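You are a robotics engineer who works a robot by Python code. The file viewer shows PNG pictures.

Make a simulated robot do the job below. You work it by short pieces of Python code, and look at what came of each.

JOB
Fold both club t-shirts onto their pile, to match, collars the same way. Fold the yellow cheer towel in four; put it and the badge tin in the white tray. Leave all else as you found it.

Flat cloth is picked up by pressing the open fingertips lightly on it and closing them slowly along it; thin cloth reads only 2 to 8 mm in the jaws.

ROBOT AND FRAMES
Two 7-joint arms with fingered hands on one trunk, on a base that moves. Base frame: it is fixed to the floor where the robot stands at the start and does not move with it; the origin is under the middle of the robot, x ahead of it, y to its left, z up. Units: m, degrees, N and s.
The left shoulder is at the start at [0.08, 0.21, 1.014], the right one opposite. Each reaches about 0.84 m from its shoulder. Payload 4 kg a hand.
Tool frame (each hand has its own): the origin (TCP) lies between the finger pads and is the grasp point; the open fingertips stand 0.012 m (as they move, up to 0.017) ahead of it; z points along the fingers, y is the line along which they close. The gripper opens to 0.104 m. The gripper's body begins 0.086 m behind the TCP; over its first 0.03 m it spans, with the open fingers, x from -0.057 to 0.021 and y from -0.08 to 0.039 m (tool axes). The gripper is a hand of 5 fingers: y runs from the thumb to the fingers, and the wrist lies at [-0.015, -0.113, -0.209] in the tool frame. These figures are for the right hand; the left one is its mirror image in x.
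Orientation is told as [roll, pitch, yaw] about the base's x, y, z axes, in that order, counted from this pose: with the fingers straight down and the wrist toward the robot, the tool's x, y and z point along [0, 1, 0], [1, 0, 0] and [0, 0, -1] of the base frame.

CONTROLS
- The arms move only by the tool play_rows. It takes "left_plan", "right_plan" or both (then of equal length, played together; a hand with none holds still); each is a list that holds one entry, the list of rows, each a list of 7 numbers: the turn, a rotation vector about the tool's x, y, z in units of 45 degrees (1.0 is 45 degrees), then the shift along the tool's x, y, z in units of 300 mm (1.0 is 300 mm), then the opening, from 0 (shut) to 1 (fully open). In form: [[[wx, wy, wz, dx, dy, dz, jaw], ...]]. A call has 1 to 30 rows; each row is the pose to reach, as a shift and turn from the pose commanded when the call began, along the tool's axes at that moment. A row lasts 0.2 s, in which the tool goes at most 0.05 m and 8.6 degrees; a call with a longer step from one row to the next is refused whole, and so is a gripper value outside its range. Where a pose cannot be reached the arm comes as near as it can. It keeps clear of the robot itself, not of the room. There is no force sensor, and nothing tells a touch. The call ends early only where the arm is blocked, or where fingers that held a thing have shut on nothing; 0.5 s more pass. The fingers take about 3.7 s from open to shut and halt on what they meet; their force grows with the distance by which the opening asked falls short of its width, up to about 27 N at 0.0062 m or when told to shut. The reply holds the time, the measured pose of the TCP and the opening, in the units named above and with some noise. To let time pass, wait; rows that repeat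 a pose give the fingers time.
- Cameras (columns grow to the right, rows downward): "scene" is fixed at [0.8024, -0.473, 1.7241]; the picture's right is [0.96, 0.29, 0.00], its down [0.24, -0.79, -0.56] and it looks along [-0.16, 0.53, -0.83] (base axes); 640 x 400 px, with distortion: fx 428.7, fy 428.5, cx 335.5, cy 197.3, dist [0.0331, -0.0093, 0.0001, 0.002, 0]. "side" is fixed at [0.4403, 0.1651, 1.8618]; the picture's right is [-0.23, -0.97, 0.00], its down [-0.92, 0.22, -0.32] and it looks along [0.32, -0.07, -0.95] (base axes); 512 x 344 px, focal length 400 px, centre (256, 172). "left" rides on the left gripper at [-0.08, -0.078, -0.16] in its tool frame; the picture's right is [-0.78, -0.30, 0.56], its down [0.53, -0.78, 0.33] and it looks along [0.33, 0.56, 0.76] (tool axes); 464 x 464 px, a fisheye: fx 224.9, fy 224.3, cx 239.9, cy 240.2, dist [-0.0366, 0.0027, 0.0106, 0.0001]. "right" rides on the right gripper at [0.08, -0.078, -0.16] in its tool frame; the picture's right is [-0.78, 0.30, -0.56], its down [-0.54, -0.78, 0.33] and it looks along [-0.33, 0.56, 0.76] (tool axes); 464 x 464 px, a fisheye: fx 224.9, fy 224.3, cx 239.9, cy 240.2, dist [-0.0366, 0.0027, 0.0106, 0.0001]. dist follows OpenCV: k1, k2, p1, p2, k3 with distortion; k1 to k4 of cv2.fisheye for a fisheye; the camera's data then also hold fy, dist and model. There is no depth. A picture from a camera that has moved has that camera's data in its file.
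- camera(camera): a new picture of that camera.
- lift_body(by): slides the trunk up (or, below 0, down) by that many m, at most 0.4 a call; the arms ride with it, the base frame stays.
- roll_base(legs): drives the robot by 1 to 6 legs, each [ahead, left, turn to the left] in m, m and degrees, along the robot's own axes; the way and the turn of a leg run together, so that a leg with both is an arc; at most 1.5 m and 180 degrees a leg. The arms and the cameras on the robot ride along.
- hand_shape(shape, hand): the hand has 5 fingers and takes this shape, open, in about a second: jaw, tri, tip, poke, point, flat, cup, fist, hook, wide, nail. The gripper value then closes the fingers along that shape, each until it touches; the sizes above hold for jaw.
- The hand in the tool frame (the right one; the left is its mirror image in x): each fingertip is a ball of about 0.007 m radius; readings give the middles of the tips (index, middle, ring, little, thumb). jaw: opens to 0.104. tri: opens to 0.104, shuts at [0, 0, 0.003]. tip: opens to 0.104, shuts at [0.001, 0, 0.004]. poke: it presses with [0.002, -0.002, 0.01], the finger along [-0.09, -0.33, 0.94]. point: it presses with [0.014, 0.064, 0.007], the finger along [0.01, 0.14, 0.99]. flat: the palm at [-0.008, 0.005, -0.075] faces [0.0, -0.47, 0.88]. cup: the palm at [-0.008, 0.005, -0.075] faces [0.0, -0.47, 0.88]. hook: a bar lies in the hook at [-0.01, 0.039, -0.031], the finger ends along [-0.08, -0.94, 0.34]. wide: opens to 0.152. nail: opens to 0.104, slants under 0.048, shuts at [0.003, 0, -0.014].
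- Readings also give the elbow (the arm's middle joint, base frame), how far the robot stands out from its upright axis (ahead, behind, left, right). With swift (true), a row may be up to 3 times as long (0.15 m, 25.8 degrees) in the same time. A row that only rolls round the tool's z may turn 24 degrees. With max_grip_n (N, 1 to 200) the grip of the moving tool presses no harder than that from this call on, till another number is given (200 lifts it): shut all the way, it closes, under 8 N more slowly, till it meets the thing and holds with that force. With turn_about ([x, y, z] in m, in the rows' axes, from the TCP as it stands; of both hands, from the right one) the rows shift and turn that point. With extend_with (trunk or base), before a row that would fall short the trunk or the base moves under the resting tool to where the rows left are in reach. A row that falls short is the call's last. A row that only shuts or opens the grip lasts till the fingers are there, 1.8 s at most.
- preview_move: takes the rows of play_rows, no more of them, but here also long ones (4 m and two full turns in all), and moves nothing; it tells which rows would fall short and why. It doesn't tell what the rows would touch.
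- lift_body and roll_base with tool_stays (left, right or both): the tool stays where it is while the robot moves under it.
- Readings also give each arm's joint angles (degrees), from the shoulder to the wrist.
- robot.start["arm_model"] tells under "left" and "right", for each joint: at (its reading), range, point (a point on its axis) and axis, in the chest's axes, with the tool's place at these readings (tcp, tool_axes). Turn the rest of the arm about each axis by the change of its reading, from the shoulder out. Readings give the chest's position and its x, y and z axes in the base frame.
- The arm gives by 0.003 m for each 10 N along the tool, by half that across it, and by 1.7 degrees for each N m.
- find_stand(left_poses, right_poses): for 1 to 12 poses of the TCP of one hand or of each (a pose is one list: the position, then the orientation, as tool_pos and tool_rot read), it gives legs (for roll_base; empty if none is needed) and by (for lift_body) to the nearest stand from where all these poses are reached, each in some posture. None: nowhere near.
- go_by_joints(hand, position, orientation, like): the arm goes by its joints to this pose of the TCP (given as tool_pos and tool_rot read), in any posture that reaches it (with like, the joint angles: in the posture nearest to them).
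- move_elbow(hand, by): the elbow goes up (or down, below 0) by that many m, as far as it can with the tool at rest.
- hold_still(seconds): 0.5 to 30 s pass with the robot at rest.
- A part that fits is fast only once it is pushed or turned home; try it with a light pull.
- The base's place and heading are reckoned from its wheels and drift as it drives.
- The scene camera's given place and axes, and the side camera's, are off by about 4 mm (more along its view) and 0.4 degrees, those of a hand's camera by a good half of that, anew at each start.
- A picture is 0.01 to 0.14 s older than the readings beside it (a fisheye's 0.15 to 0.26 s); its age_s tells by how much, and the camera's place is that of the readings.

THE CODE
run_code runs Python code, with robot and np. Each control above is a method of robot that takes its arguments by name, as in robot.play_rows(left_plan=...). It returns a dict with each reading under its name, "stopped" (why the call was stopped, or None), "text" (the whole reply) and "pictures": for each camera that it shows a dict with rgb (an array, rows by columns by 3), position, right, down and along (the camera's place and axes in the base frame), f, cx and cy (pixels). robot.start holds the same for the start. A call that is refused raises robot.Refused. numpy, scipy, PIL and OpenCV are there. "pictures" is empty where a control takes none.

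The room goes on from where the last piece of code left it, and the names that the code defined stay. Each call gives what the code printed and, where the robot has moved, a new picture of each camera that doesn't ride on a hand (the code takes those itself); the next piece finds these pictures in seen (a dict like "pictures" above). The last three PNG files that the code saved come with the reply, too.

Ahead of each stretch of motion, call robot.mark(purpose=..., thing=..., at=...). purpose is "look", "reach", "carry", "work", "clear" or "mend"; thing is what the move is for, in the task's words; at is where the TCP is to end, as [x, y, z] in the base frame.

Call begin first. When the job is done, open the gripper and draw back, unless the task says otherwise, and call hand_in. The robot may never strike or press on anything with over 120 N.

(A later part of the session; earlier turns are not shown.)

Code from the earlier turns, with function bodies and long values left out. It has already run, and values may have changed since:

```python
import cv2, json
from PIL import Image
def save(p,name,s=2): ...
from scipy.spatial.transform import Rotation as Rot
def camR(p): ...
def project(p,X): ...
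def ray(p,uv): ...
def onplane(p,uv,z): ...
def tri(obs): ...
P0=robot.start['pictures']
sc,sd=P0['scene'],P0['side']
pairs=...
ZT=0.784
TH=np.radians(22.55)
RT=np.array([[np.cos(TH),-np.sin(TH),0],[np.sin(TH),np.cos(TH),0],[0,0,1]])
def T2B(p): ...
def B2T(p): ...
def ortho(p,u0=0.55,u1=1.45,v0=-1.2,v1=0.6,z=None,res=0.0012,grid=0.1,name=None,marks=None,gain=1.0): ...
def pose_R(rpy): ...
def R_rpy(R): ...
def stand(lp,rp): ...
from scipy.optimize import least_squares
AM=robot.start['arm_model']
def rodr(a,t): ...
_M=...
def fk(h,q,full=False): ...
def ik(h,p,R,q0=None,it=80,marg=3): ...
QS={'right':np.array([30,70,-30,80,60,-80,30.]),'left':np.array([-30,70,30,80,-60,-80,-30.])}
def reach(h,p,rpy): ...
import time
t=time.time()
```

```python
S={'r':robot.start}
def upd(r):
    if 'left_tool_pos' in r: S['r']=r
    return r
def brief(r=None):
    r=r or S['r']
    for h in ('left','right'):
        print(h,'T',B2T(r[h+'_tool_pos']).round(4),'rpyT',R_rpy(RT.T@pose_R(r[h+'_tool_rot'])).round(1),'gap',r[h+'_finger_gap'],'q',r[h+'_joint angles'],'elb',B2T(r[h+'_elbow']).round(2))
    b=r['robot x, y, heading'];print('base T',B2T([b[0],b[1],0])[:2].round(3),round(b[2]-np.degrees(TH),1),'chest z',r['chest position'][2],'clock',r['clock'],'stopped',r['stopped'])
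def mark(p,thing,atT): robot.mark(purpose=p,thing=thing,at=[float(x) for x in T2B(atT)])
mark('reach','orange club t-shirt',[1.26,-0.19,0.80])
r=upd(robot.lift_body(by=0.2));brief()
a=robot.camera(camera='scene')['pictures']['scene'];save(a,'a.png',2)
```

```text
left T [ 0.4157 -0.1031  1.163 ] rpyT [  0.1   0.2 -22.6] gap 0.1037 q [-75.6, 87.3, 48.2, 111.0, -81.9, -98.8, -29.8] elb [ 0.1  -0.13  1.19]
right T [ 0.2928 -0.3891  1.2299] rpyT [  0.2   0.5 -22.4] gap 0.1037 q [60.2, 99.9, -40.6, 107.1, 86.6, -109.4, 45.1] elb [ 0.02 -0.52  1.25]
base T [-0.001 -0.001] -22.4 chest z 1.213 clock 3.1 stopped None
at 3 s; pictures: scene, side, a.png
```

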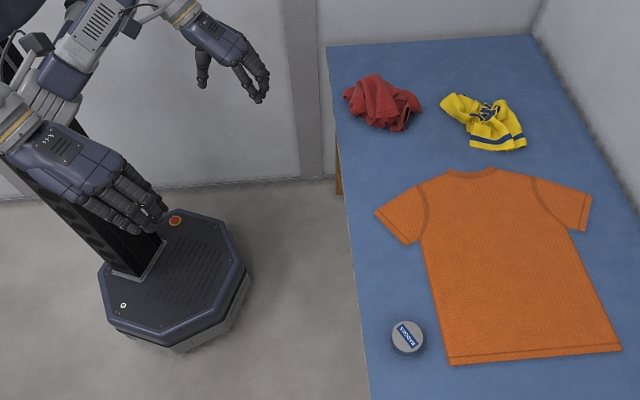

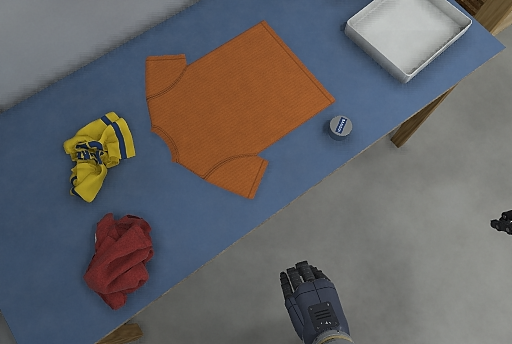

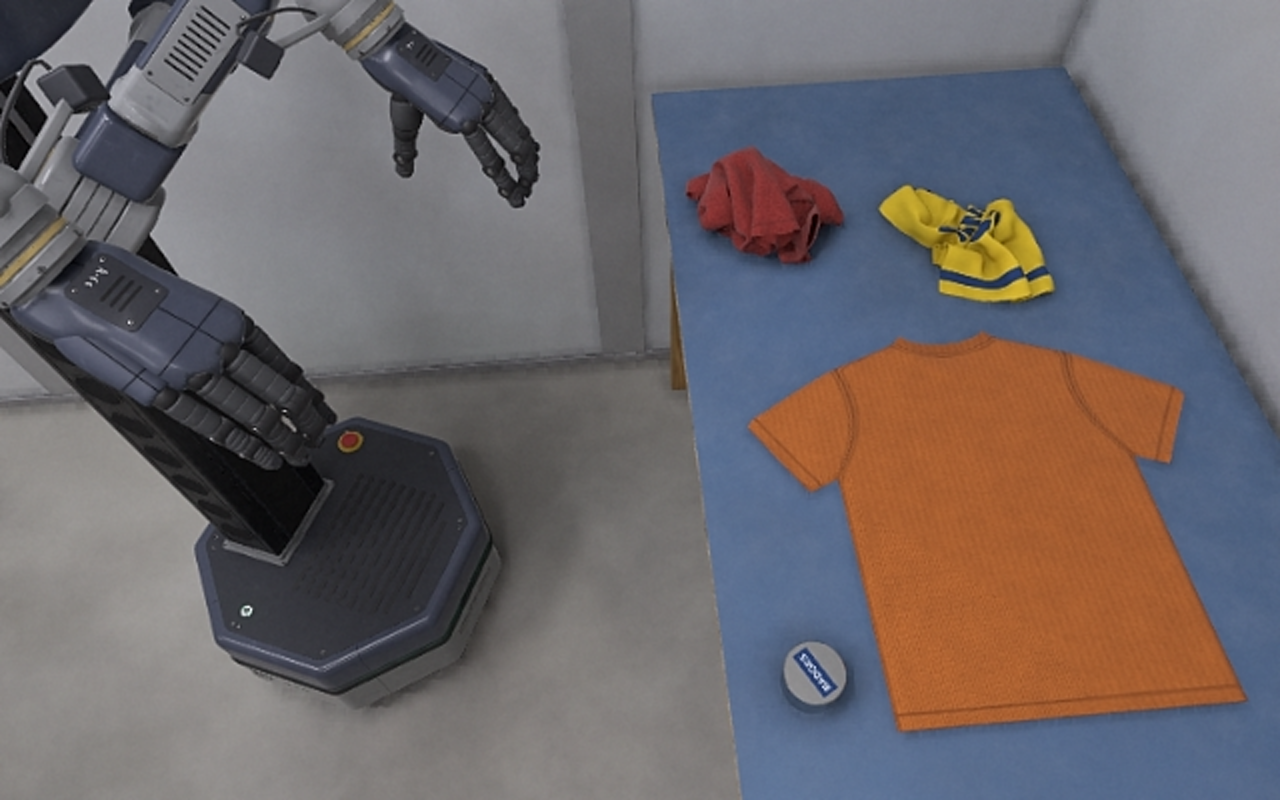

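```python
HP=[]
def cams(names=('scene','side','left','right')):
    out={}
    for n in names: out[n]=robot.camera(camera=n)['pictures'][n]
    return out
C1=cams()
def leg_to(u,v,hdT=0.0):
    b=S['r']['robot x, y, heading'];g=T2B([u,v,0]);h=np.radians(b[2]);dth=TH+np.radians(hdT)-h
    d=np.array([[np.cos(h),np.sin(h)],[-np.sin(h),np.cos(h)]])@(g[:2]-np.array(b[:2]))
    if abs(dth)>1e-4:
        V=np.array([[np.sin(dth),-(1-np.cos(dth))],[1-np.cos(dth),np.sin(dth)]])/dth; d=np.linalg.solve(V,d)
    return [float(d[0]),float(d[1]),float(np.degrees(dth))]
lg=leg_to(0.55,-0.36);print(lg)
r=upd(robot.roll_base(legs=[lg]));brief();print(r['text'][-300:])
C2=cams()
save(C2['left'],'l.png');save(C2['right'],'r.png')
ortho(C2['right'],name='o2.png')
```

```text
[0.6138753670429805, -0.24694799771284096, 22.35]
left T [ 0.977  -0.3079  1.1632] rpyT [ 0.2  0.2 -1. ] gap 0.1037 q [-73.7, 85.3, 46.1, 111.0, -79.9, -101.6, -29.4] elb [ 0.7  -0.45  1.18]
right T [ 0.9681 -0.6194  1.2307] rpyT [ 0.2  0.6 -0.7] gap 0.1037 q [60.1, 100.0, -40.6, 106.9, 86.6, -109.5, 45.1] elb [ 0.76 -0.84  1.25]
base T [ 0.552 -0.368] -1.1 chest z 1.2131 clock 8.2 stopped None
.5, 45.1]
right_elbow: [1.027, -0.487, 1.25]
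trunk travel left (down, up): [-0.588, 0.252]
robot x, y, heading: [0.6507, -0.1284, 21.5]
stands out: [0.5, 0.27, 0.29, 0.55]
chest position: [0.6535, -0.1263, 1.2131]
chest axes: [[0.93, 0.3676, -0.0025], [-0.3676, 0.93, 0.0017], [0.0029, -0.0006, 1.0]]
at 8 s; pictures: scene, side, l.png, r.png, o2.png
```

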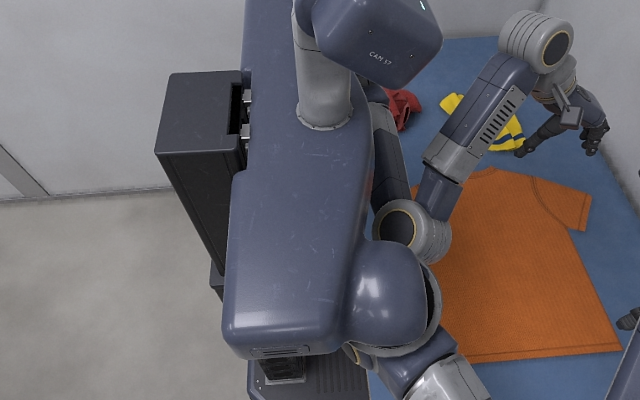

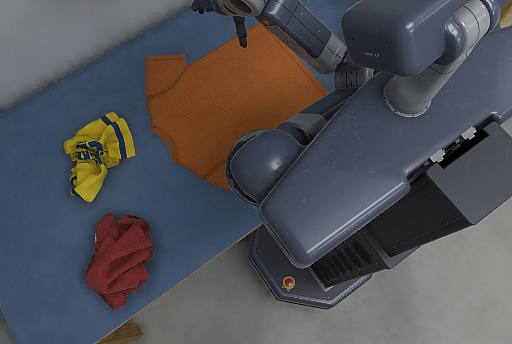

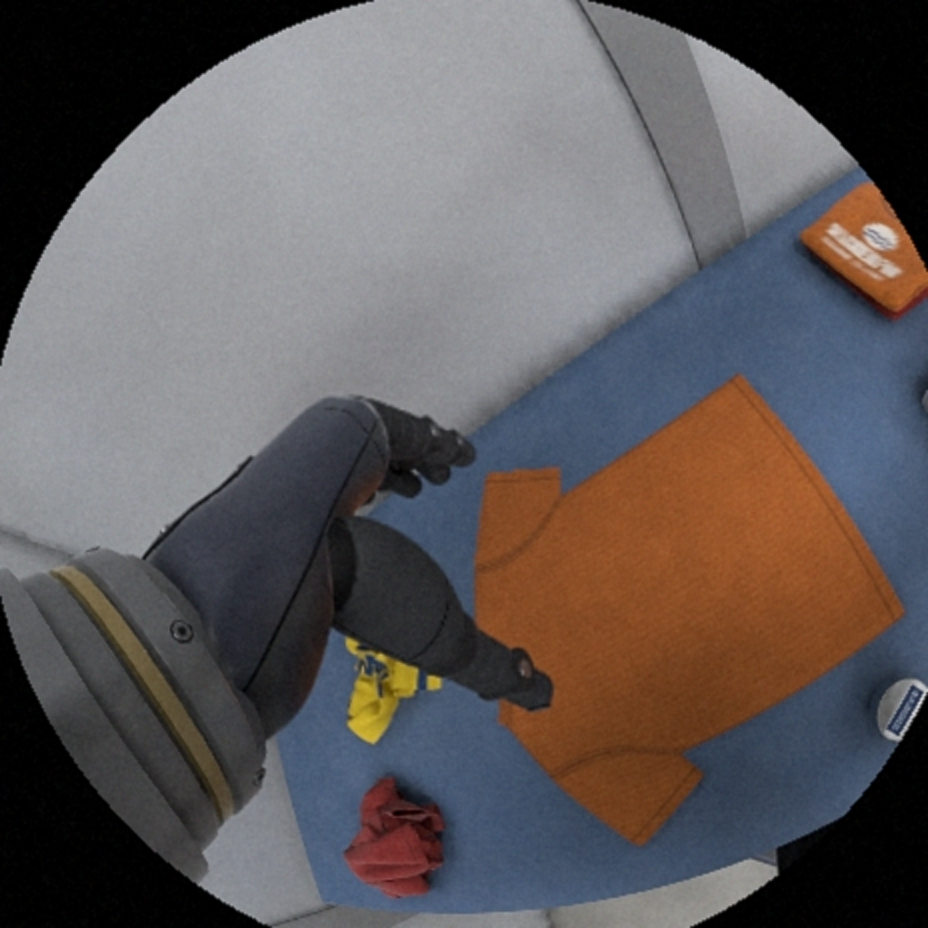

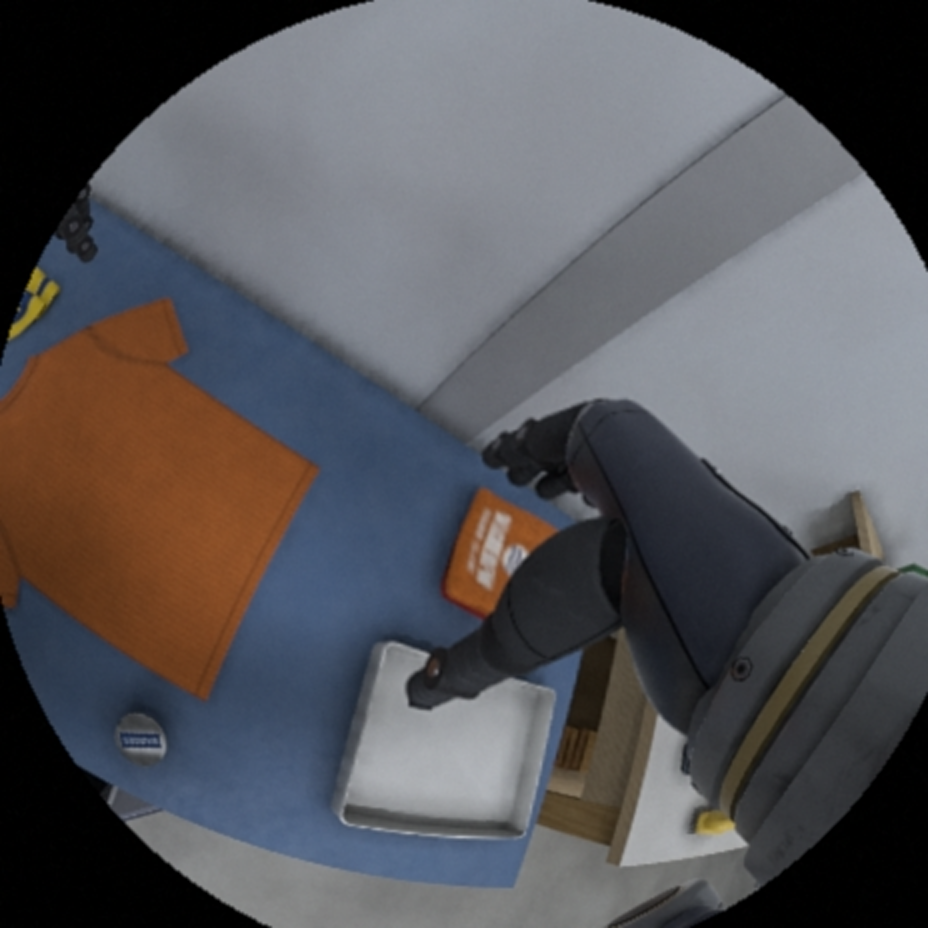

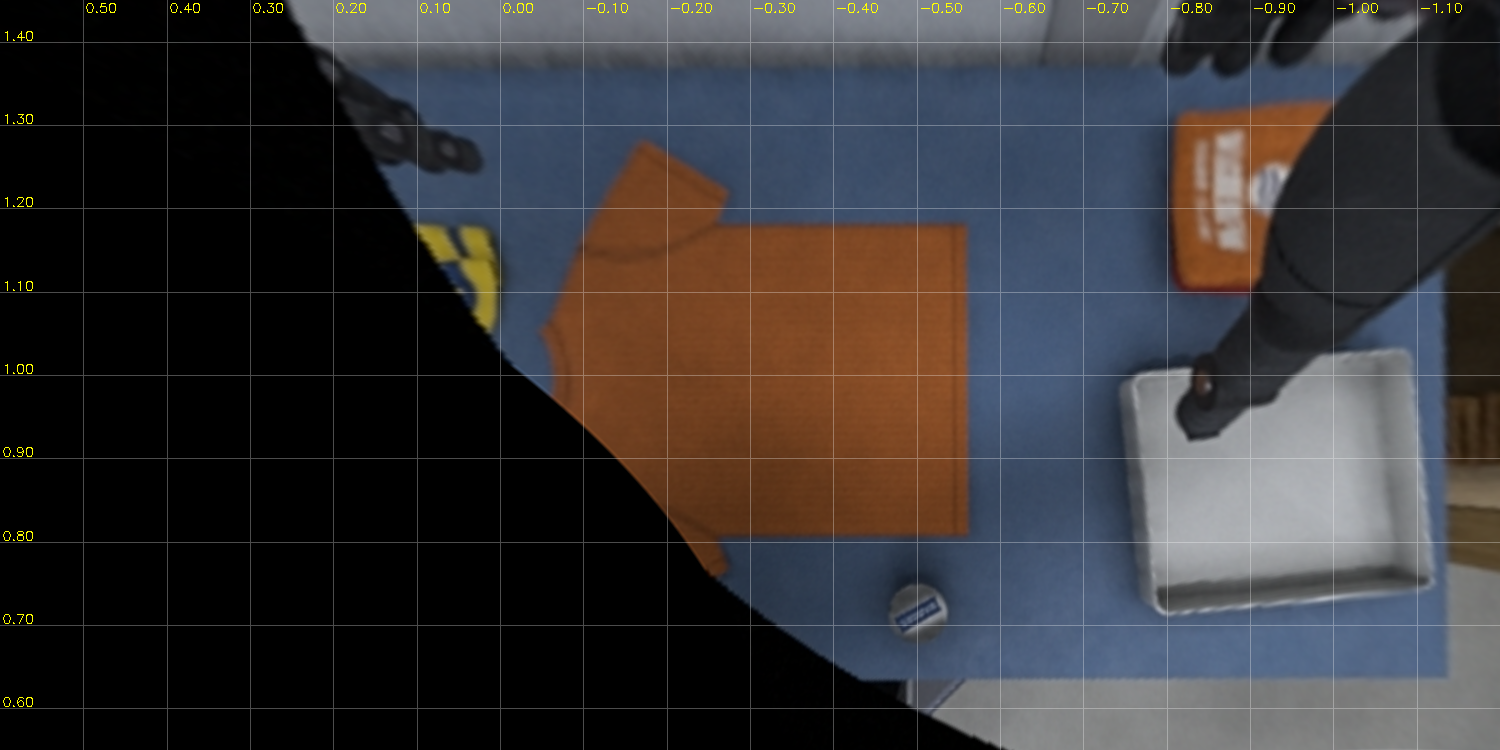

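```python
from scipy.ndimage import map_coordinates
poly=np.array([[0.815,-0.562],[1.183,-0.562],[1.183,-0.265],[1.224,-0.279],[1.285,-0.177],[1.16,-0.103],[0.836,-0.103],[0.711,-0.177],[0.775,-0.279],[0.815,-0.265]])
edges=[(0,1),(1,2),(3,4),(4,5),(6,7),(7,8),(9,0)]
def adj(p,d,base=None):
    q=dict(p);Rc=camR(p);Rn=Rot.from_rotvec(d[3:6]).as_matrix()@Rc;pos=np.asarray(p['position'])+Rc.T@d[:3]
    if base is not None:
        c=np.array([base[3],base[4],0]);Rb=rodr([0,0,1],base[2]);pos=Rb@(pos-c)+c+np.array([base[0],base[1],0]);Rn=Rn@Rb.T
    q['position']=pos;q['right'],q['down'],q['along']=Rn;return q
views=[('scene',P0['scene'],0),('side',P0['side'],0),('left',P0['left'],0),('right',P0['right'],0),('left',C1['left'],0),('right',C1['right'],0),('left',C2['left'],1),('right',C2['right'],1)]
ci={'scene':0,'side':1,'left':2,'right':3}
bpos=[None,S['r']['robot x, y, heading'][:2]]
def unpack(x): return x[:24].reshape(4,6),x[24],x[25:45].reshape(10,2),x[45:].reshape(-1,3)
def vcam(x,v):
    cd,z,pl,bs=unpack(x);n,p,b=v
    return adj(p,cd[ci[n]],None if b==0 else np.r_[bs[b-1],bpos[b]])
def measure(x,rad):
    cd,z,pl,bs=unpack(x);obs=[]
    for v in views:
        p=vcam(x,v);im=np.asarray(p['rgb']).astype(float);ch=im[...,0]-im[...,2];o=[]
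        cen=project(p,T2B([1.0,-0.3,z]))[0]
        for ei,(a,b) in enumerate(edges):
            n=int(np.linalg.norm(pl[a]-pl[b])/0.015)
            for t in np.linspace(0.15,0.85,n):
                X=pl[a]*(1-t)+pl[b]*t;dv=(pl[b]-pl[a]);dv/=np.linalg.norm(dv);nv=np.array([dv[1],-dv[0]])
                u=project(p,T2B([[*X,z],[*(X+0.003*dv),z],[*(X+0.003*nv),z]]))
                if not(8<u[0,0]<im.shape[1]-8 and 8<u[0,1]<im.shape[0]-8):continue
                tt=u[1]-u[0];tt/=np.linalg.norm(tt);nn=np.array([tt[1],-tt[0]])
                if nn@(u[2]-u[0])<0:nn=-nn
                s=np.arange(-rad,rad+.01,.25);pts=u[0]+s[:,None]*nn;val=map_coordinates(ch,[pts[:,1],pts[:,0]],order=1)
                if val[0]<50 or val[-1]>-20:continue
                mid=(val[0]+val[-1])/2;k=np.argmax(val<mid);f=(val[k-1]-mid)/(val[k-1]-val[k]);o.append((ei,*(u[0]+(s[k-1]+.25*f)*nn)))
        obs.append(np.array(o))
    return obs
def res(x,obs):
    cd,z,pl,bs=unpack(x);out=[]
    for v,o in zip(views,obs):
        if len(o)==0:continue
        p=vcam(x,v);X=B2T(onplane(p,o[:,1:],z));E=np.array(edges)[o[:,0].astype(int)]
        dv=pl[E[:,1]]-pl[E[:,0]];dv/=np.linalg.norm(dv,axis=1)[:,None];nv=np.c_[dv[:,1],-dv[:,0]]
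        d=((X[:,:2]-pl[E[:,0]])*nv).sum(1)
        X2=X.copy();X2[:,:2]+=0.001*nv;u1=project(p,T2B(X));u2=project(p,T2B(X2));X3=X.copy();X3[:,:2]+=0.001*dv;t=project(p,T2B(X3))-u1;t/=np.linalg.norm(t,axis=1)[:,None]
        sc_=np.abs((u2-u1)[:,0]*t[:,1]-(u2-u1)[:,1]*t[:,0])/0.001
        out.append(d*sc_/0.8)
    sig=np.array([[.003,.003,.005]+[.005]*3]*2+[[.002]*3+[.004]*3]*2)
    out+= [(cd/sig).ravel(),((pl-poly)/0.01).ravel(),(bs/np.array([.008,.008,.01])).ravel()]
    return np.concatenate(out)
x=np.r_[np.zeros(24),0.788,poly.ravel(),np.zeros(3)]
for rad in (7,5,3.5):
    obs=measure(x,rad);s=least_squares(res,x,args=(obs,),loss='soft_l1',x_scale=0.003);x=s.x
    print([len(o) for o in obs],np.std(s.fun).round(3),x[24])
cd,z,pl,bs=unpack(x);print((cd[:,:3]*1000).round(1),np.degrees(cd[:,3:]).round(2),z,pl.round(4),bs,sep='\n')
print('sig z',np.sqrt(np.linalg.inv(s.jac.T@s.jac)[24,24]))
XB=x.copy()
```

```text
[95, 95, 95, 95, 94, 93, 95, 78] 0.219 0.7997162686281856
[95, 95, 95, 94, 92, 93, 95, 78] 0.219 0.7996645007258
[95, 95, 95, 93, 94, 94, 95, 78] 0.219 0.7995982463573981
[[ 0.7  0.6 -3.9]
 [ 0.2 -0.3 -0.8]
 [-0.3  0.4  3.4]
 [ 0.9 -0.5 -0.4]]
[[-0.29  0.04 -0.02]
 [-0.14 -0.09 -0.06]
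 [ 0.4  -0.16  0.07]
 [-0.17 -0.18 -0.21]]
0.7995982463573981
[[ 0.8103 -0.5596]
 [ 1.1754 -0.5589]
 [ 1.1754 -0.265 ]
 [ 1.2182 -0.2757]
 [ 1.28   -0.1765]
 [ 1.1589 -0.1048]
 [ 0.8339 -0.0993]
 [ 0.7069 -0.1755]
 [ 0.7729 -0.2803]
 [ 0.8097 -0.265 ]]
[[-0.00349356  0.00018802 -0.00109505]]
sig z 0.001977796218591755
at 8 s; pictures: none, as the robot has not moved
```

```python
CD=cd.copy();ZT=0.796
def fix(p,n): return adj(p,CD[ci[n]])
def crop(p,c,w,s):
    im=np.asarray(p['rgb']).astype(np.uint8);M=np.array([[s,0,-(c[0]-w)*s],[0,s,-(c[1]-w)*s]],float)
    return cv2.warpAffine(im,M,(int(2*w*s),int(2*w*s)),flags=cv2.INTER_CUBIC)
rows=[]
for z in (0.825,0.845):
    rows.append(np.hstack([ortho(vcam(XB,v),u0=1.02,u1=1.38,v0=-1.12,v1=-0.74,z=z,res=0.001,grid=0.05) for v in (views[4],views[5],views[6],views[7])]))
Image.fromarray(np.vstack(rows)).save('a.png')
ims=[]
for v in (views[3],views[5],views[6],views[7]):
    p=vcam(XB,v);c=project(p,T2B([1.2,-0.92,0.83]))[0];ims.append(crop(p,c,48,5))
Image.fromarray(np.hstack(ims)).save('b.png')
```

```text
at 8 s; pictures: a.png, b.png
```

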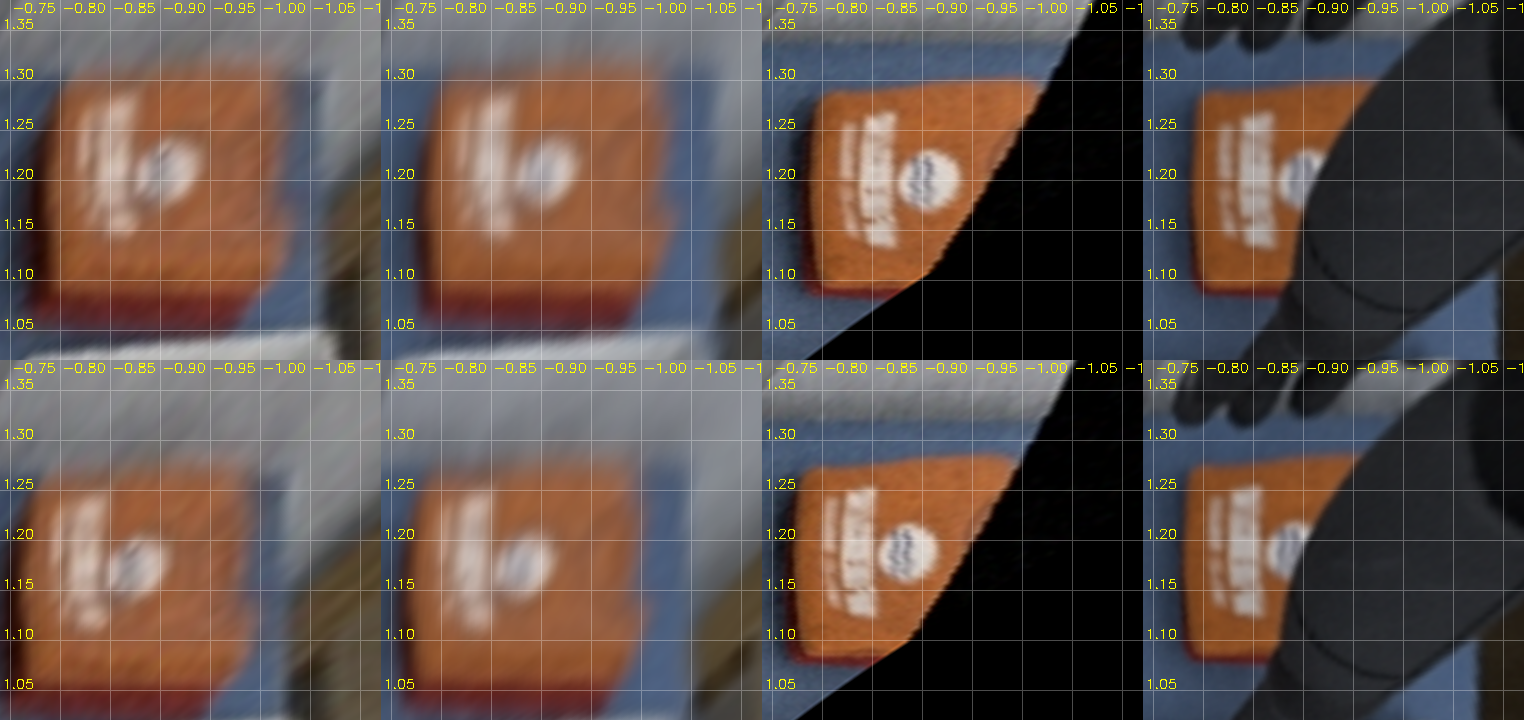

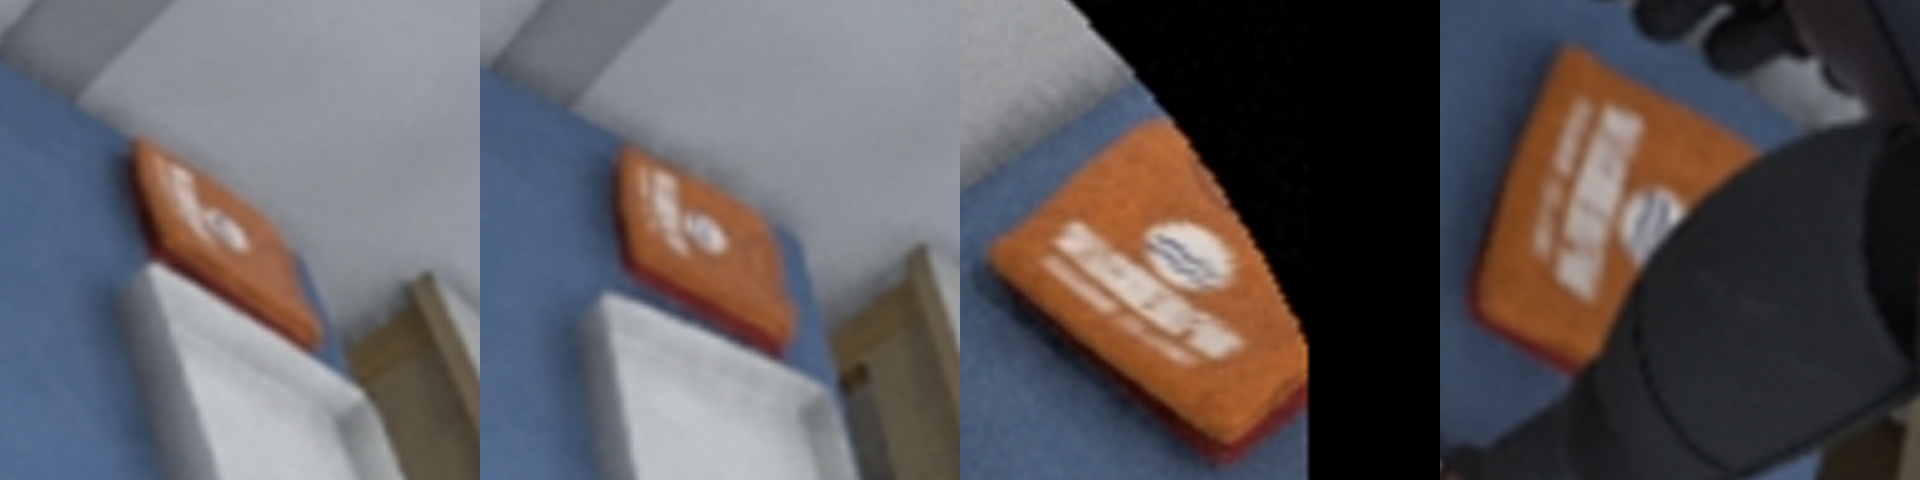

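```python
from scipy.interpolate import PchipInterpolator, CubicSpline
from scipy.spatial.transform import Slerp
GMAX=0.1037
def meas(h,r=None):
    r=r or S['r'];return B2T(r[h+'_tool_pos']),RT.T@pose_R(r[h+'_tool_rot'])
CMD={}
def sync(hs=('left','right'),gap=False):
    for h in hs:
        p,R=meas(h);g=CMD[h][2] if (h in CMD and not gap) else S['r'][h+'_finger_gap'];CMD[h]=(p,R,g)
sync()
def W(p,rpy=(0,0,0),g=None): 
    return (np.array(p,float),pose_R(rpy) if np.ndim(rpy)==1 else np.array(rpy),g)
def chestT():
    r=S['r'];return B2T(r['chest position']),RT.T@np.array(r['chest axes']).T
def ikT(h,p,R,q0=None,ch=None):
    c,Rc=ch or chestT();q,e,pts=ik(h,Rc.T@(np.asarray(p)-c),Rc.T@R,S['r'][h+'_joint angles'] if q0 is None else q0)
    return q,e,pts@Rc.T+c
def curve(h,wps,n,ts=None,ease=True):
    """n rows through the waypoints, smooth, starting from the commanded pose"""
    w=[CMD[h]]+list(wps);P=np.array([a[0] for a in w]);G=[]
    for a in w: G.append(G[-1] if a[2] is None else a[2])
    Rs=Rot.from_matrix([a[1] for a in w])
    if ts is None:
        d=np.linalg.norm(np.diff(P,axis=0),axis=1)+0.25*(Rs[1:]*Rs[:-1].inv()).magnitude()+1e-4;ts=np.r_[0,np.cumsum(d)]/d.sum()
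    else: ts=np.r_[0,ts]
    t=np.arange(1,n+1)/n
    if ease: t=0.45*t+0.55*(t*t*(3-2*t))
    t=np.clip(t,0,1);ts[-1]=1
    p=PchipInterpolator(ts,P)(t);R=Slerp(ts,Rs)(t).as_matrix();g=np.interp(t,ts,G)
    return [(p[i],R[i],g[i]) for i in range(n)]
def rows_of(h,seq):
    p0,R0,_=CMD[h]
    return [[float(v) for v in np.r_[Rot.from_matrix(R0.T@R).as_rotvec()/(np.pi/4),R0.T@(p-p0)/0.3,np.clip(g/GMAX,0,1)]] for p,R,g in seq]
def steps(h,seq):
    w=[CMD[h]]+list(seq)
    return max(np.linalg.norm(b[0]-a[0]) for a,b in zip(w,w[1:])),max(np.degrees(Rot.from_matrix(a[1].T@b[1]).magnitude()) for a,b in zip(w,w[1:]))
def preview(L=None,R=None):
    kw={}
    for h,s in (('left',L),('right',R)):
        if s is not None: kw[h+'_plan']=[rows_of(h,s)]
    r=robot.preview_move(**kw);return r['text']
def play(L=None,R=None,resync=False,**kw):
    n=len(L if L is not None else R)
    for i in range(0,n,30):
        k=dict(kw);seqs={h:s[i:i+30] for h,s in (('left',L),('right',R)) if s is not None}
        for h,s in seqs.items(): k[h+'_plan']=[rows_of(h,s)]
        r=upd(robot.play_rows(**k))
        for h,s in seqs.items(): CMD[h]=s[-1]
        if r['stopped']:
            print('STOPPED',r['stopped']);sync(list(seqs));return r
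    for h in seqs:
        p,Rm=meas(h);e=p-CMD[h][0]
        if np.linalg.norm(e)>0.006: print('off',h,e.round(4),r['text'][:300])
    if resync: sync(list(seqs))
    return r
def auto(Lw=None,Rw=None,v=0.04,w=7,nmin=2,ts=None):
    for n in range(nmin,91):
        out=[None if x is None else curve(h,x,n,ts) for h,x in (('left',Lw),('right',Rw))]
        if all(s is None or (steps(h,s)[0]<=v and steps(h,s)[1]<=w) for h,s in zip(('left','right'),out)): return out
    raise Exception('too long')
q=np.array([60,100,-40,107,86,-100,45.]);print(fk('right',q)[0],fk('left',q)[0],fk('left',q*[1,1,-1,1,-1,1,-1])[0])
def family(h,p,R,n=60,ch=None):
    rs=np.random.RandomState(0);out=[]
    for i in range(n):
        q0=rs.uniform(_M[h]['rng'][:,0],_M[h]['rng'][:,1])*0.8;q,e,pts=ikT(h,p,R,q0,ch)
        if e<1e-3: out.append((q,pts[3]))
    out.sort(key=lambda a:a[0][0]);return out
for P in ([1.24,-0.19,0.88],[0.76,-0.19,0.81]):
    print(P)
    for q,el in family('left',np.array(P),pose_R([0,0,0]),40): print(q.round(0),el.round(2))
```

```text
[ 0.43744609 -0.21619032  0.04095341] [0.43743589 0.21944816 0.04032238] [-0.07045918  0.54392079  0.03610613]
[1.24, -0.19, 0.88]
[-30.  66.  76.  58. -45. -55. -30.] [ 0.86 -0.31  1.09]
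[-28.  61.  65.  58. -38. -59. -25.] [ 0.85 -0.3   1.06]
[-27.  59.  59.  58. -34. -61. -22.] [ 0.85 -0.29  1.05]
[-26.  92. 124.  58.  98.  32. 133.] [ 0.9  -0.31  1.23]
[-23.  55.  49.  58. -28. -63. -18.] [ 0.85 -0.27  1.03]
[-21.  97. 137.  58. -94. -25. -47.] [ 0.91 -0.28  1.26]
[-20.  98. 141.  58.  82.  23. 133.] [ 0.91 -0.27  1.27]
[-20.  98. 141.  58. -98. -23. -47.] [ 0.91 -0.27  1.27]
[-20.  98. 141.  58.  82.  23. 133.] [ 0.91 -0.27  1.27]
[-18.  99. 144.  58.  79.  22. 134.] [ 0.91 -0.26  1.28]
[-18.  99. 144.  58.  78.  21. 134.] [ 0.91 -0.26  1.28]
[-18.  51.  36.  58. -20. -65. -12.] [ 0.84 -0.24  1.01]
[-18.  51.  35.  58. -20. -65. -12.] [ 0.84 -0.24  1.01]
[-17.  51.  34.  58. 161.  66. 169.] [ 0.84 -0.24  1.01]
[-15.  50.  29.  58. -17. -66. -10.] [ 0.84 -0.23  1.01]
[ -6.  47.  10.  58.  -7. -68.  -2.] [ 0.84 -0.19  0.99]
[  16.   99. -144.   58.  -82.   23. -127.] [ 0.92 -0.07  1.28]
[ 17.  52. -38.  58.  19. -66.  18.] [ 0.85 -0.08  1.01]
[  17.   99. -142.   58.   95.  -25.   54.] [ 0.92 -0.06  1.27]
[  18.   98. -139.   58.  -88.   26. -126.] [ 0.92 -0.06  1.27]
[ 21.  54. -48.  58.  24. -64.  22.] [ 0.85 -0.06  1.03]
[ 23.  56. -53.  58.  28. -63.  24.] [ 0.86 -0.05  1.04]
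[ 28.  68. -79.  58.  45. -56.  36.] [ 0.87 -0.01  1.1 ]
[0.76, -0.19, 0.81]
[-104.  -63.    5.  135.  -32.  -82.  110.] [0.71 0.11 1.09]
[-104.  -63.    4.  135.  148.   82.  -70.] [0.71 0.11 1.09]
[-104.  -63.    5.  135.  148.   82.  -70.] [0.71 0.11 1.09]
[-87. -62.   3. 135. -36. -74.  97.] [0.62 0.12 1.09]
[-70. -61.   1. 135. 142.  65. -96.] [0.55 0.1  1.09]
[-63. -61.   0. 135. -38. -61.  79.] [0.52 0.09 1.09]
[-24. -62.  -4. 135. -29. -42.  43.] [ 0.39 -0.04  1.09]
[ -19.  -63.   -4.  135.  154.   39. -144.] [ 0.38 -0.06  1.09]
[-13. -63.  -5. 135. -22. -37.  28.] [ 0.37 -0.09  1.09]
[-13. -63.  -5. 135. -22. -37.  28.] [ 0.37 -0.09  1.09]
[-13. -63.  -5. 135. -22. -37.  28.] [ 0.37 -0.09  1.09]
[-13. -63.  -5. 135. -22. -37.  28.] [ 0.37 -0.09  1.09]
[-13. -63.  -5. 135. -22. -37.  28.] [ 0.37 -0.09  1.09]
[-13. -63.  -5. 135. -22. -37.  28.] [ 0.37 -0.09  1.09]
[-13. -63.  -5. 135. -22. -37.  28.] [ 0.37 -0.09  1.09]
[-13. -63.  -5. 135. -22. -37.  28.] [ 0.37 -0.09  1.09]
[ -12.  -63.   -5.  135.  158.   37. -153.] [ 0.37 -0.09  1.09]
at 8 s; pictures: none, as the robot has not moved
```

```python
sync(gap=True)
mark('reach','orange club t-shirt',[1.243,-0.188,0.812])
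Ls,Rs=auto([W([1.15,-0.22,1.0]),W([1.243,-0.188,0.865],g=0.036)],[W([1.09,-0.56,1.02]),W([1.15,-0.538,0.865],g=0.036)],v=0.042,nmin=14)
print(len(Ls),preview(Ls,Rs))
r=play(Ls,Rs,resync=True);brief();print(r['left_fingertips'],r['right_fingertips'])
C3=cams(('left','right'))
save(C3['left'],'l.png');save(C3['right'],'r.png')
```

```text
14 every row is in reach
left fingertips at the last pose, as now bent (base frame): [[1.275, 0.32, 0.863], [1.269, 0.336, 0.862], [1.263, 0.352, 0.866], [1.255, 0.365, 0.885], [1.164, 0.281, 0.864]]
right fingertips at the last pose, as now bent (base frame): [[1.318, -0.028, 0.863], [1.326, -0.043, 0.862], [1.332, -0.059, 0.866], [1.336, -0.073, 0.885], [1.213, -0.078, 0.864]]
left T [ 1.2431 -0.1879  0.8652] rpyT [ 0.  -0.2 -0.1] gap 0.0351 q [-29.8, 66.0, 78.1, 56.9, -45.1, -53.0, -31.3] elb [ 0.86 -0.31  1.09]
right T [ 1.1489 -0.537   0.8663] rpyT [-0.1  0.1  0.1] gap 0.0329 q [39.1, 67.4, -92.5, 82.1, 38.9, -59.4, 52.8] elb [ 0.83 -0.77  1.1 ]
base T [ 0.552 -0.368] -1.1 chest z 1.2122 clock 12.0 stopped None
[[-0.0062, 0.0249, 0.0041], [0.0117, 0.0253, 0.004], [0.0273, 0.0263, -0.0001], [0.0433, 0.0277, -0.0118], [0.0009, -0.0266, 0.0028]] [[0.0056, 0.0249, 0.003], [-0.0112, 0.0256, 0.0032], [-0.0272, 0.0259, 0.0003], [-0.0432, 0.0276, -0.0122], [0.0001, -0.0257, 0.0031]]
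at 12 s; pictures: scene, side, l.png, r.png
```

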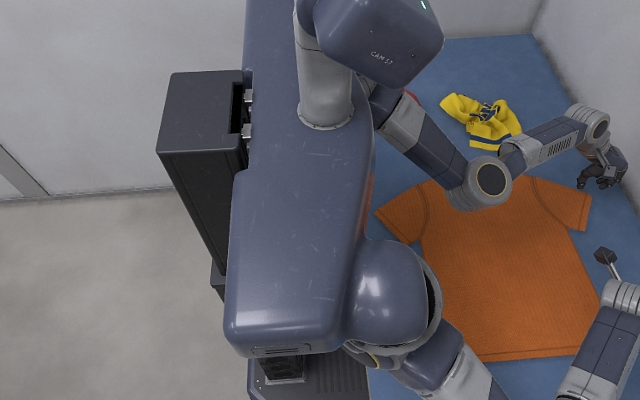

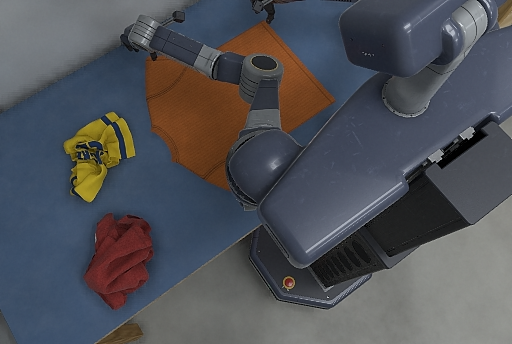

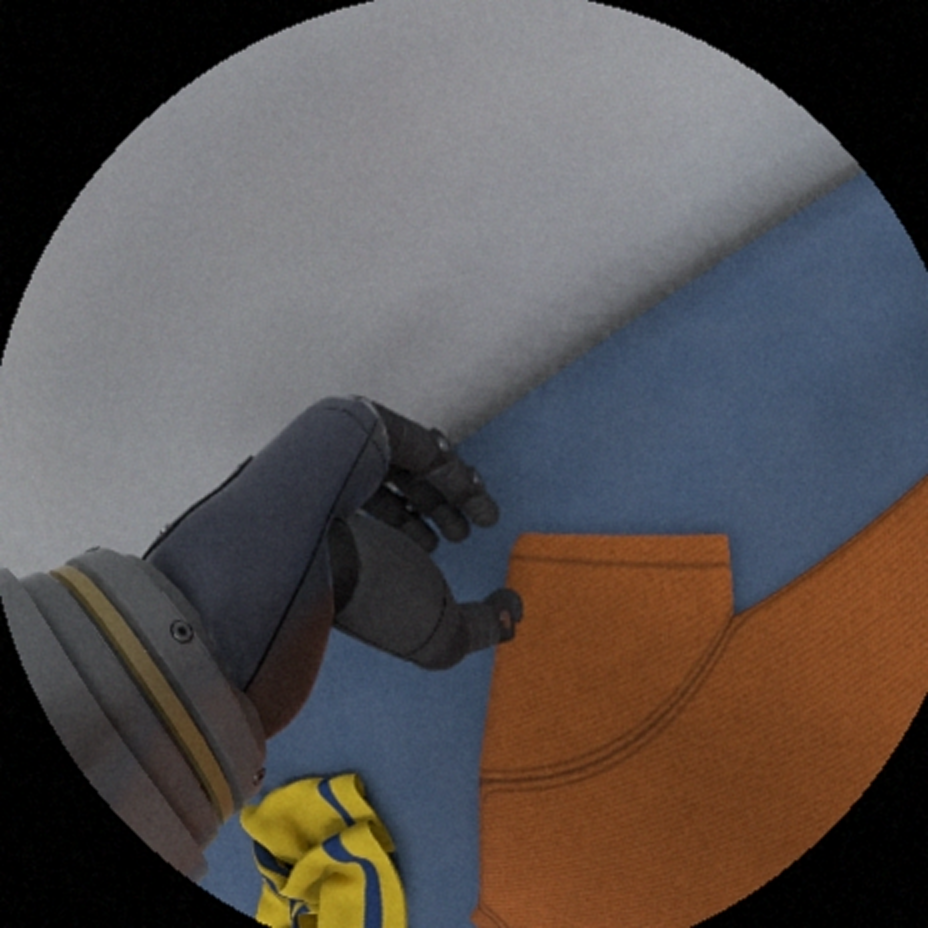

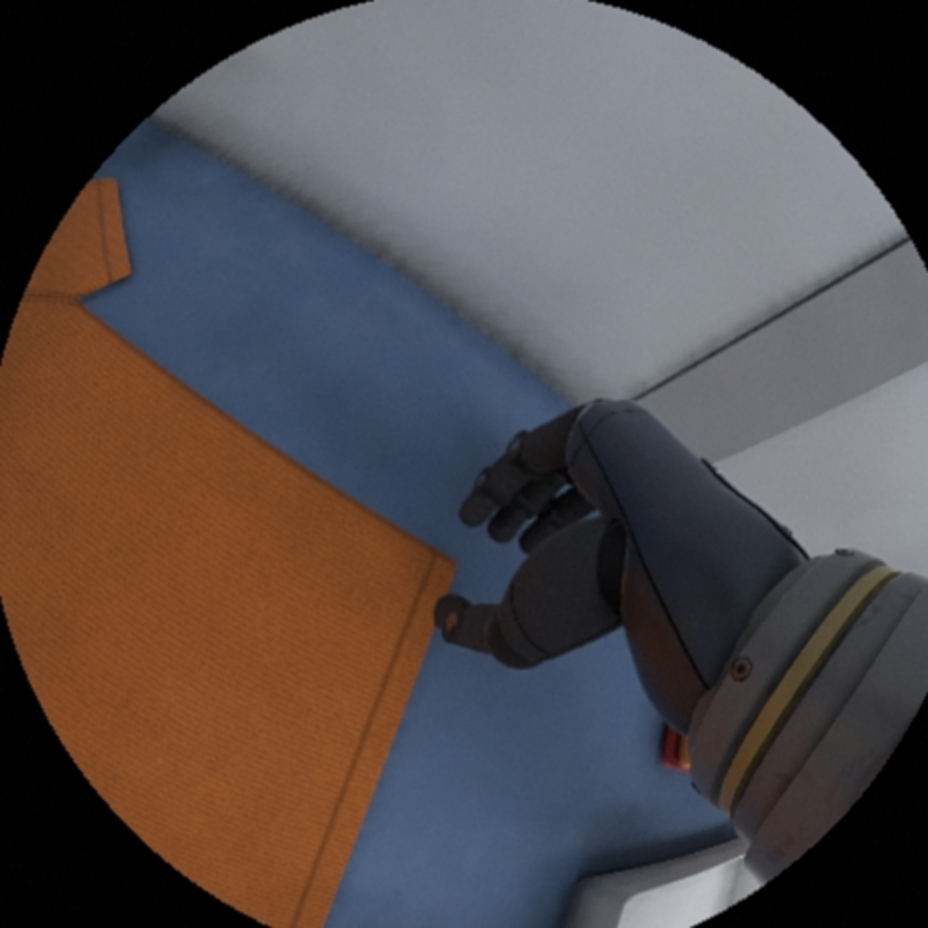

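```python
views+= [('left',C3['left'],1),('right',C3['right'],1)]
x=XB.copy()
for rad in (6,4):
    obs=measure(x,rad);s=least_squares(res,x,args=(obs,),loss='soft_l1',x_scale=0.003);x=s.x
    print([len(o) for o in obs],np.std(s.fun).round(3),x[24])
cd,z,pl,bs=unpack(x);print((cd[:,:3]*1000).round(1),np.degrees(cd[:,3:]).round(2),z,pl.round(4),bs,sep='\n')
print('sig z',np.sqrt(np.linalg.inv(s.jac.T@s.jac)[24,24]))
XB=x.copy();CD=cd.copy()
def tipsT(h,r=None):
    p,R=meas(h,r);return p+np.array((r or S['r'])[h+'_fingertips'])@R.T
for h in ('left','right'):
    p=fix(C3[h],h);uv=project(p,T2B(tipsT(h)));im=cv2.resize(p['rgb'],None,fx=2,fy=2,interpolation=cv2.INTER_CUBIC)
    for a in uv: cv2.circle(im,(int(a[0]*2+.5),int(a[1]*2+.5)),3,(0,255,0),-1)
    o=ortho(p,u0=1.05,u1=1.35,v0=CMD[h][0][1]-.15,v1=CMD[h][0][1]+.15,z=z,res=0.0006,grid=0.05,marks=tipsT(h))
    Image.fromarray(np.hstack([im[300:800,250:750],o[:500,:500]])).save(h[0]+'.png')
```

```text
[95, 95, 94, 94, 92, 93, 95, 78, 20, 42] 0.276 0.8019703988818682
[96, 96, 96, 95, 94, 94, 96, 78, 21, 42] 0.284 0.8021830392693546
[[ 0.6  0.9 -4.5]
 [ 0.4 -0.5  0.1]
 [ 0.6 -0.8  2.3]
 [-1.  -2.3 -1.6]]
[[-0.3   0.09 -0.08]
 [-0.16 -0.19 -0.09]
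 [ 0.34 -0.13  0.04]
 [-0.05 -0.46 -0.24]]
0.8021830392693546
[[ 0.8082 -0.5599]
 [ 1.1716 -0.5607]
 [ 1.1727 -0.265 ]
 [ 1.2158 -0.2746]
 [ 1.2763 -0.179 ]
 [ 1.1574 -0.1077]
 [ 0.8344 -0.1002]
 [ 0.7053 -0.1773]
 [ 0.7708 -0.2815]
 [ 0.8079 -0.265 ]]
[[-0.00632961 -0.00074514 -0.00160464]]
sig z 0.001989766957400011
at 12 s; pictures: l.png, r.png
```

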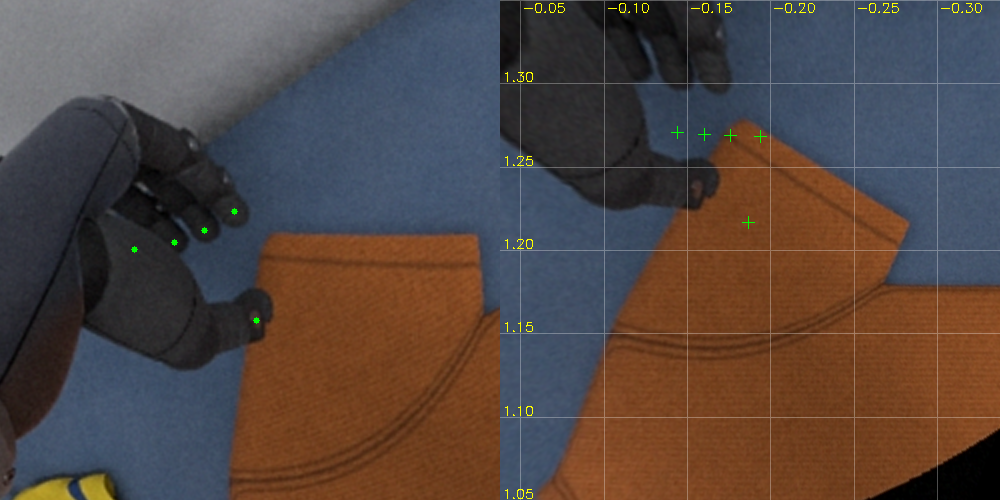

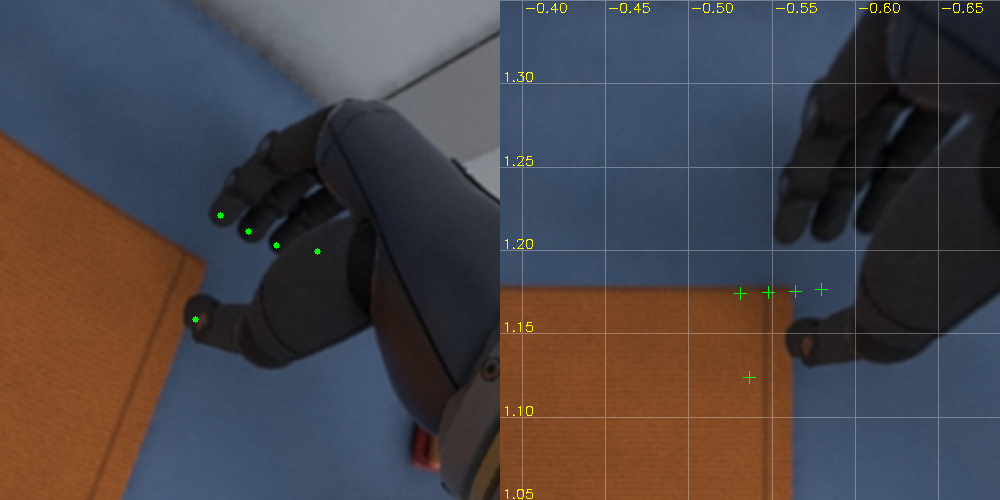

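```python
ZT=0.799
Ls,Rs=auto([W([1.239,-0.188,0.82]),W([1.239,-0.188,0.8095])],[W([1.147,-0.536,0.82]),W([1.147,-0.536,0.8095])],v=0.02,nmin=6,ts=[0.6,1])
r=play(Ls,Rs);brief();print(r['left_fingertips'],r['right_fingertips'])
for h in ('left','right'): print(tipsT(h).round(4))
def closeup(hs=('left','right'),name='a.png',s=4,w=100,c=(250,290)):
    C=cams(hs);Image.fromarray(np.hstack([crop(C[h],(c[0]+20,c[1]) if h=='left' else (464-c[0]-4,c[1]),w,s) for h in hs])).save(name);return C
C4=closeup()
```

```text
left T [ 1.2393 -0.1879  0.8134] rpyT [-0.  -0.1  0.1] gap 0.0356 q [-27.9, 61.0, 78.6, 51.3, -42.2, -46.7, -30.5] elb [ 0.85 -0.3   1.06]
right T [ 1.1476 -0.5361  0.8118] rpyT [ 0.   0.  -0.1] gap 0.0332 q [38.0, 61.7, -95.7, 76.2, 33.4, -53.1, 54.1] elb [ 0.82 -0.76  1.07]
base T [ 0.552 -0.368] -1.1 chest z 1.2129 clock 13.5 stopped None
[[-0.0062, 0.0249, 0.0041], [0.0117, 0.0253, 0.004], [0.0273, 0.0263, -0.0001], [0.0433, 0.0277, -0.0118], [-0.0002, -0.0262, 0.0032]] [[0.0056, 0.0249, 0.003], [-0.0112, 0.0256, 0.0032], [-0.0272, 0.0259, 0.0003], [-0.0432, 0.0276, -0.0122], [-0.0006, -0.0259, 0.0036]]
[[ 1.2642 -0.1941  0.8093]
 [ 1.2646 -0.1762  0.8094]
 [ 1.2656 -0.1606  0.8135]
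 [ 1.2669 -0.1446  0.8252]
 [ 1.2131 -0.1881  0.8102]]
[[ 1.1725 -0.5305  0.8088]
 [ 1.1732 -0.5473  0.8086]
 [ 1.1734 -0.5633  0.8115]
 [ 1.1751 -0.5793  0.824 ]
 [ 1.1217 -0.5366  0.8082]]
at 13 s; pictures: scene, side, a.png
```

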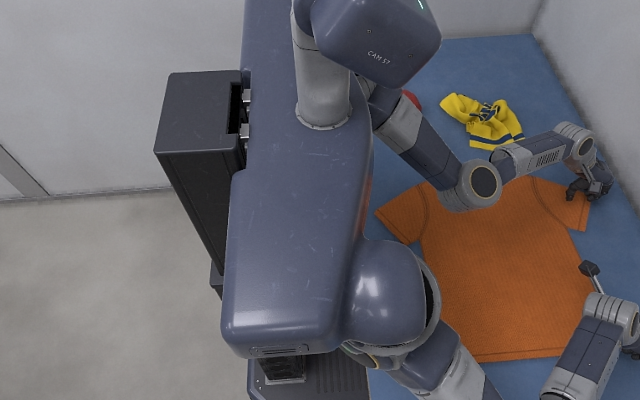

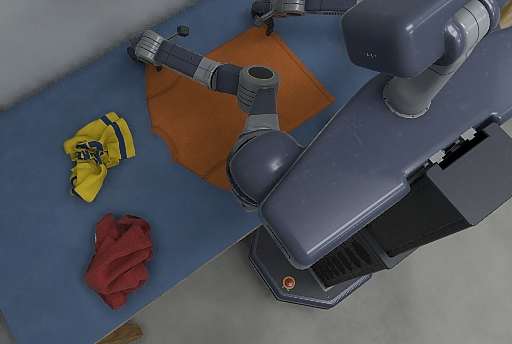

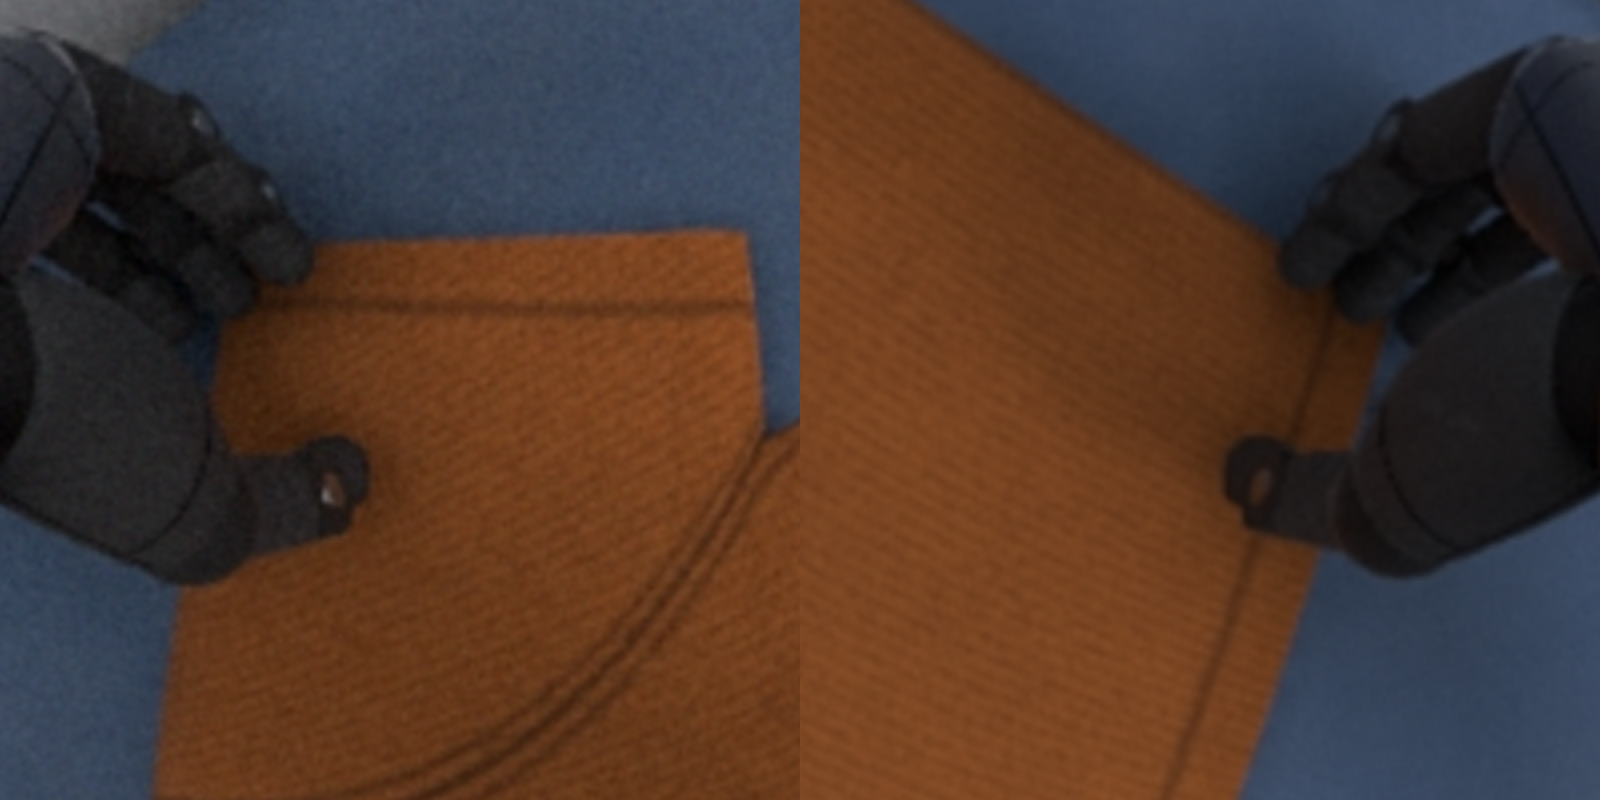

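```python
ZC={'left':0.8112,'right':0.8100}   # light press on one flat shirt
def pinch_seq(h,keep,n=12,z=None,gend=0.0):
    """close along tool y; keep=-1: thumb stays, +1: fingers stay, 0: both move"""
    p,R,g=CMD[h];out=[]
    for i in range(1,n+1):
        gi=g+(gend-g)*i/n;q=p+keep*R[:,1]*np.array([1,1,0])*(g-max(gi,0.004))/2
        if z is not None:q=q.copy();q[2]=z
        out.append((q,R,gi))
    return out+[out[-1]]
mark('work','orange club t-shirt',[1.223,-0.188,0.811])
r=play(pinch_seq('left',-1,z=ZC['left']),pinch_seq('right',-1,z=ZC['right']));brief();print(r['left_fingertips'],r['right_fingertips'])
C4=closeup()
```

```text
left T [ 1.2225 -0.1879  0.8134] rpyT [-0.   0.2  0.1] gap 0.0 q [-31.3, 60.2, 80.9, 56.9, -40.6, -48.3, -33.3] elb [ 0.84 -0.31  1.06]
right T [ 1.1317 -0.5365  0.8118] rpyT [-0.2 -0.1 -0. ] gap 0.0016 q [40.7, 60.5, -96.7, 80.3, 31.0, -54.7, 55.5] elb [ 0.81 -0.77  1.07]
base T [ 0.552 -0.368] -1.1 chest z 1.2131 clock 17.6 stopped None
[[-0.0066, 0.0033, 0.0048], [0.008, 0.0015, 0.0036], [0.0272, 0.0, 0.001], [0.0427, 0.0017, -0.0125], [-0.0002, 0.0006, 0.003]] [[0.0091, 0.0069, 0.0044], [-0.0122, 0.0114, 0.0044], [-0.0268, 0.0032, 0.0007], [-0.0421, 0.0049, -0.0116], [-0.003, 0.0018, -0.0012]]
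at 18 s; pictures: scene, side, a.png
```

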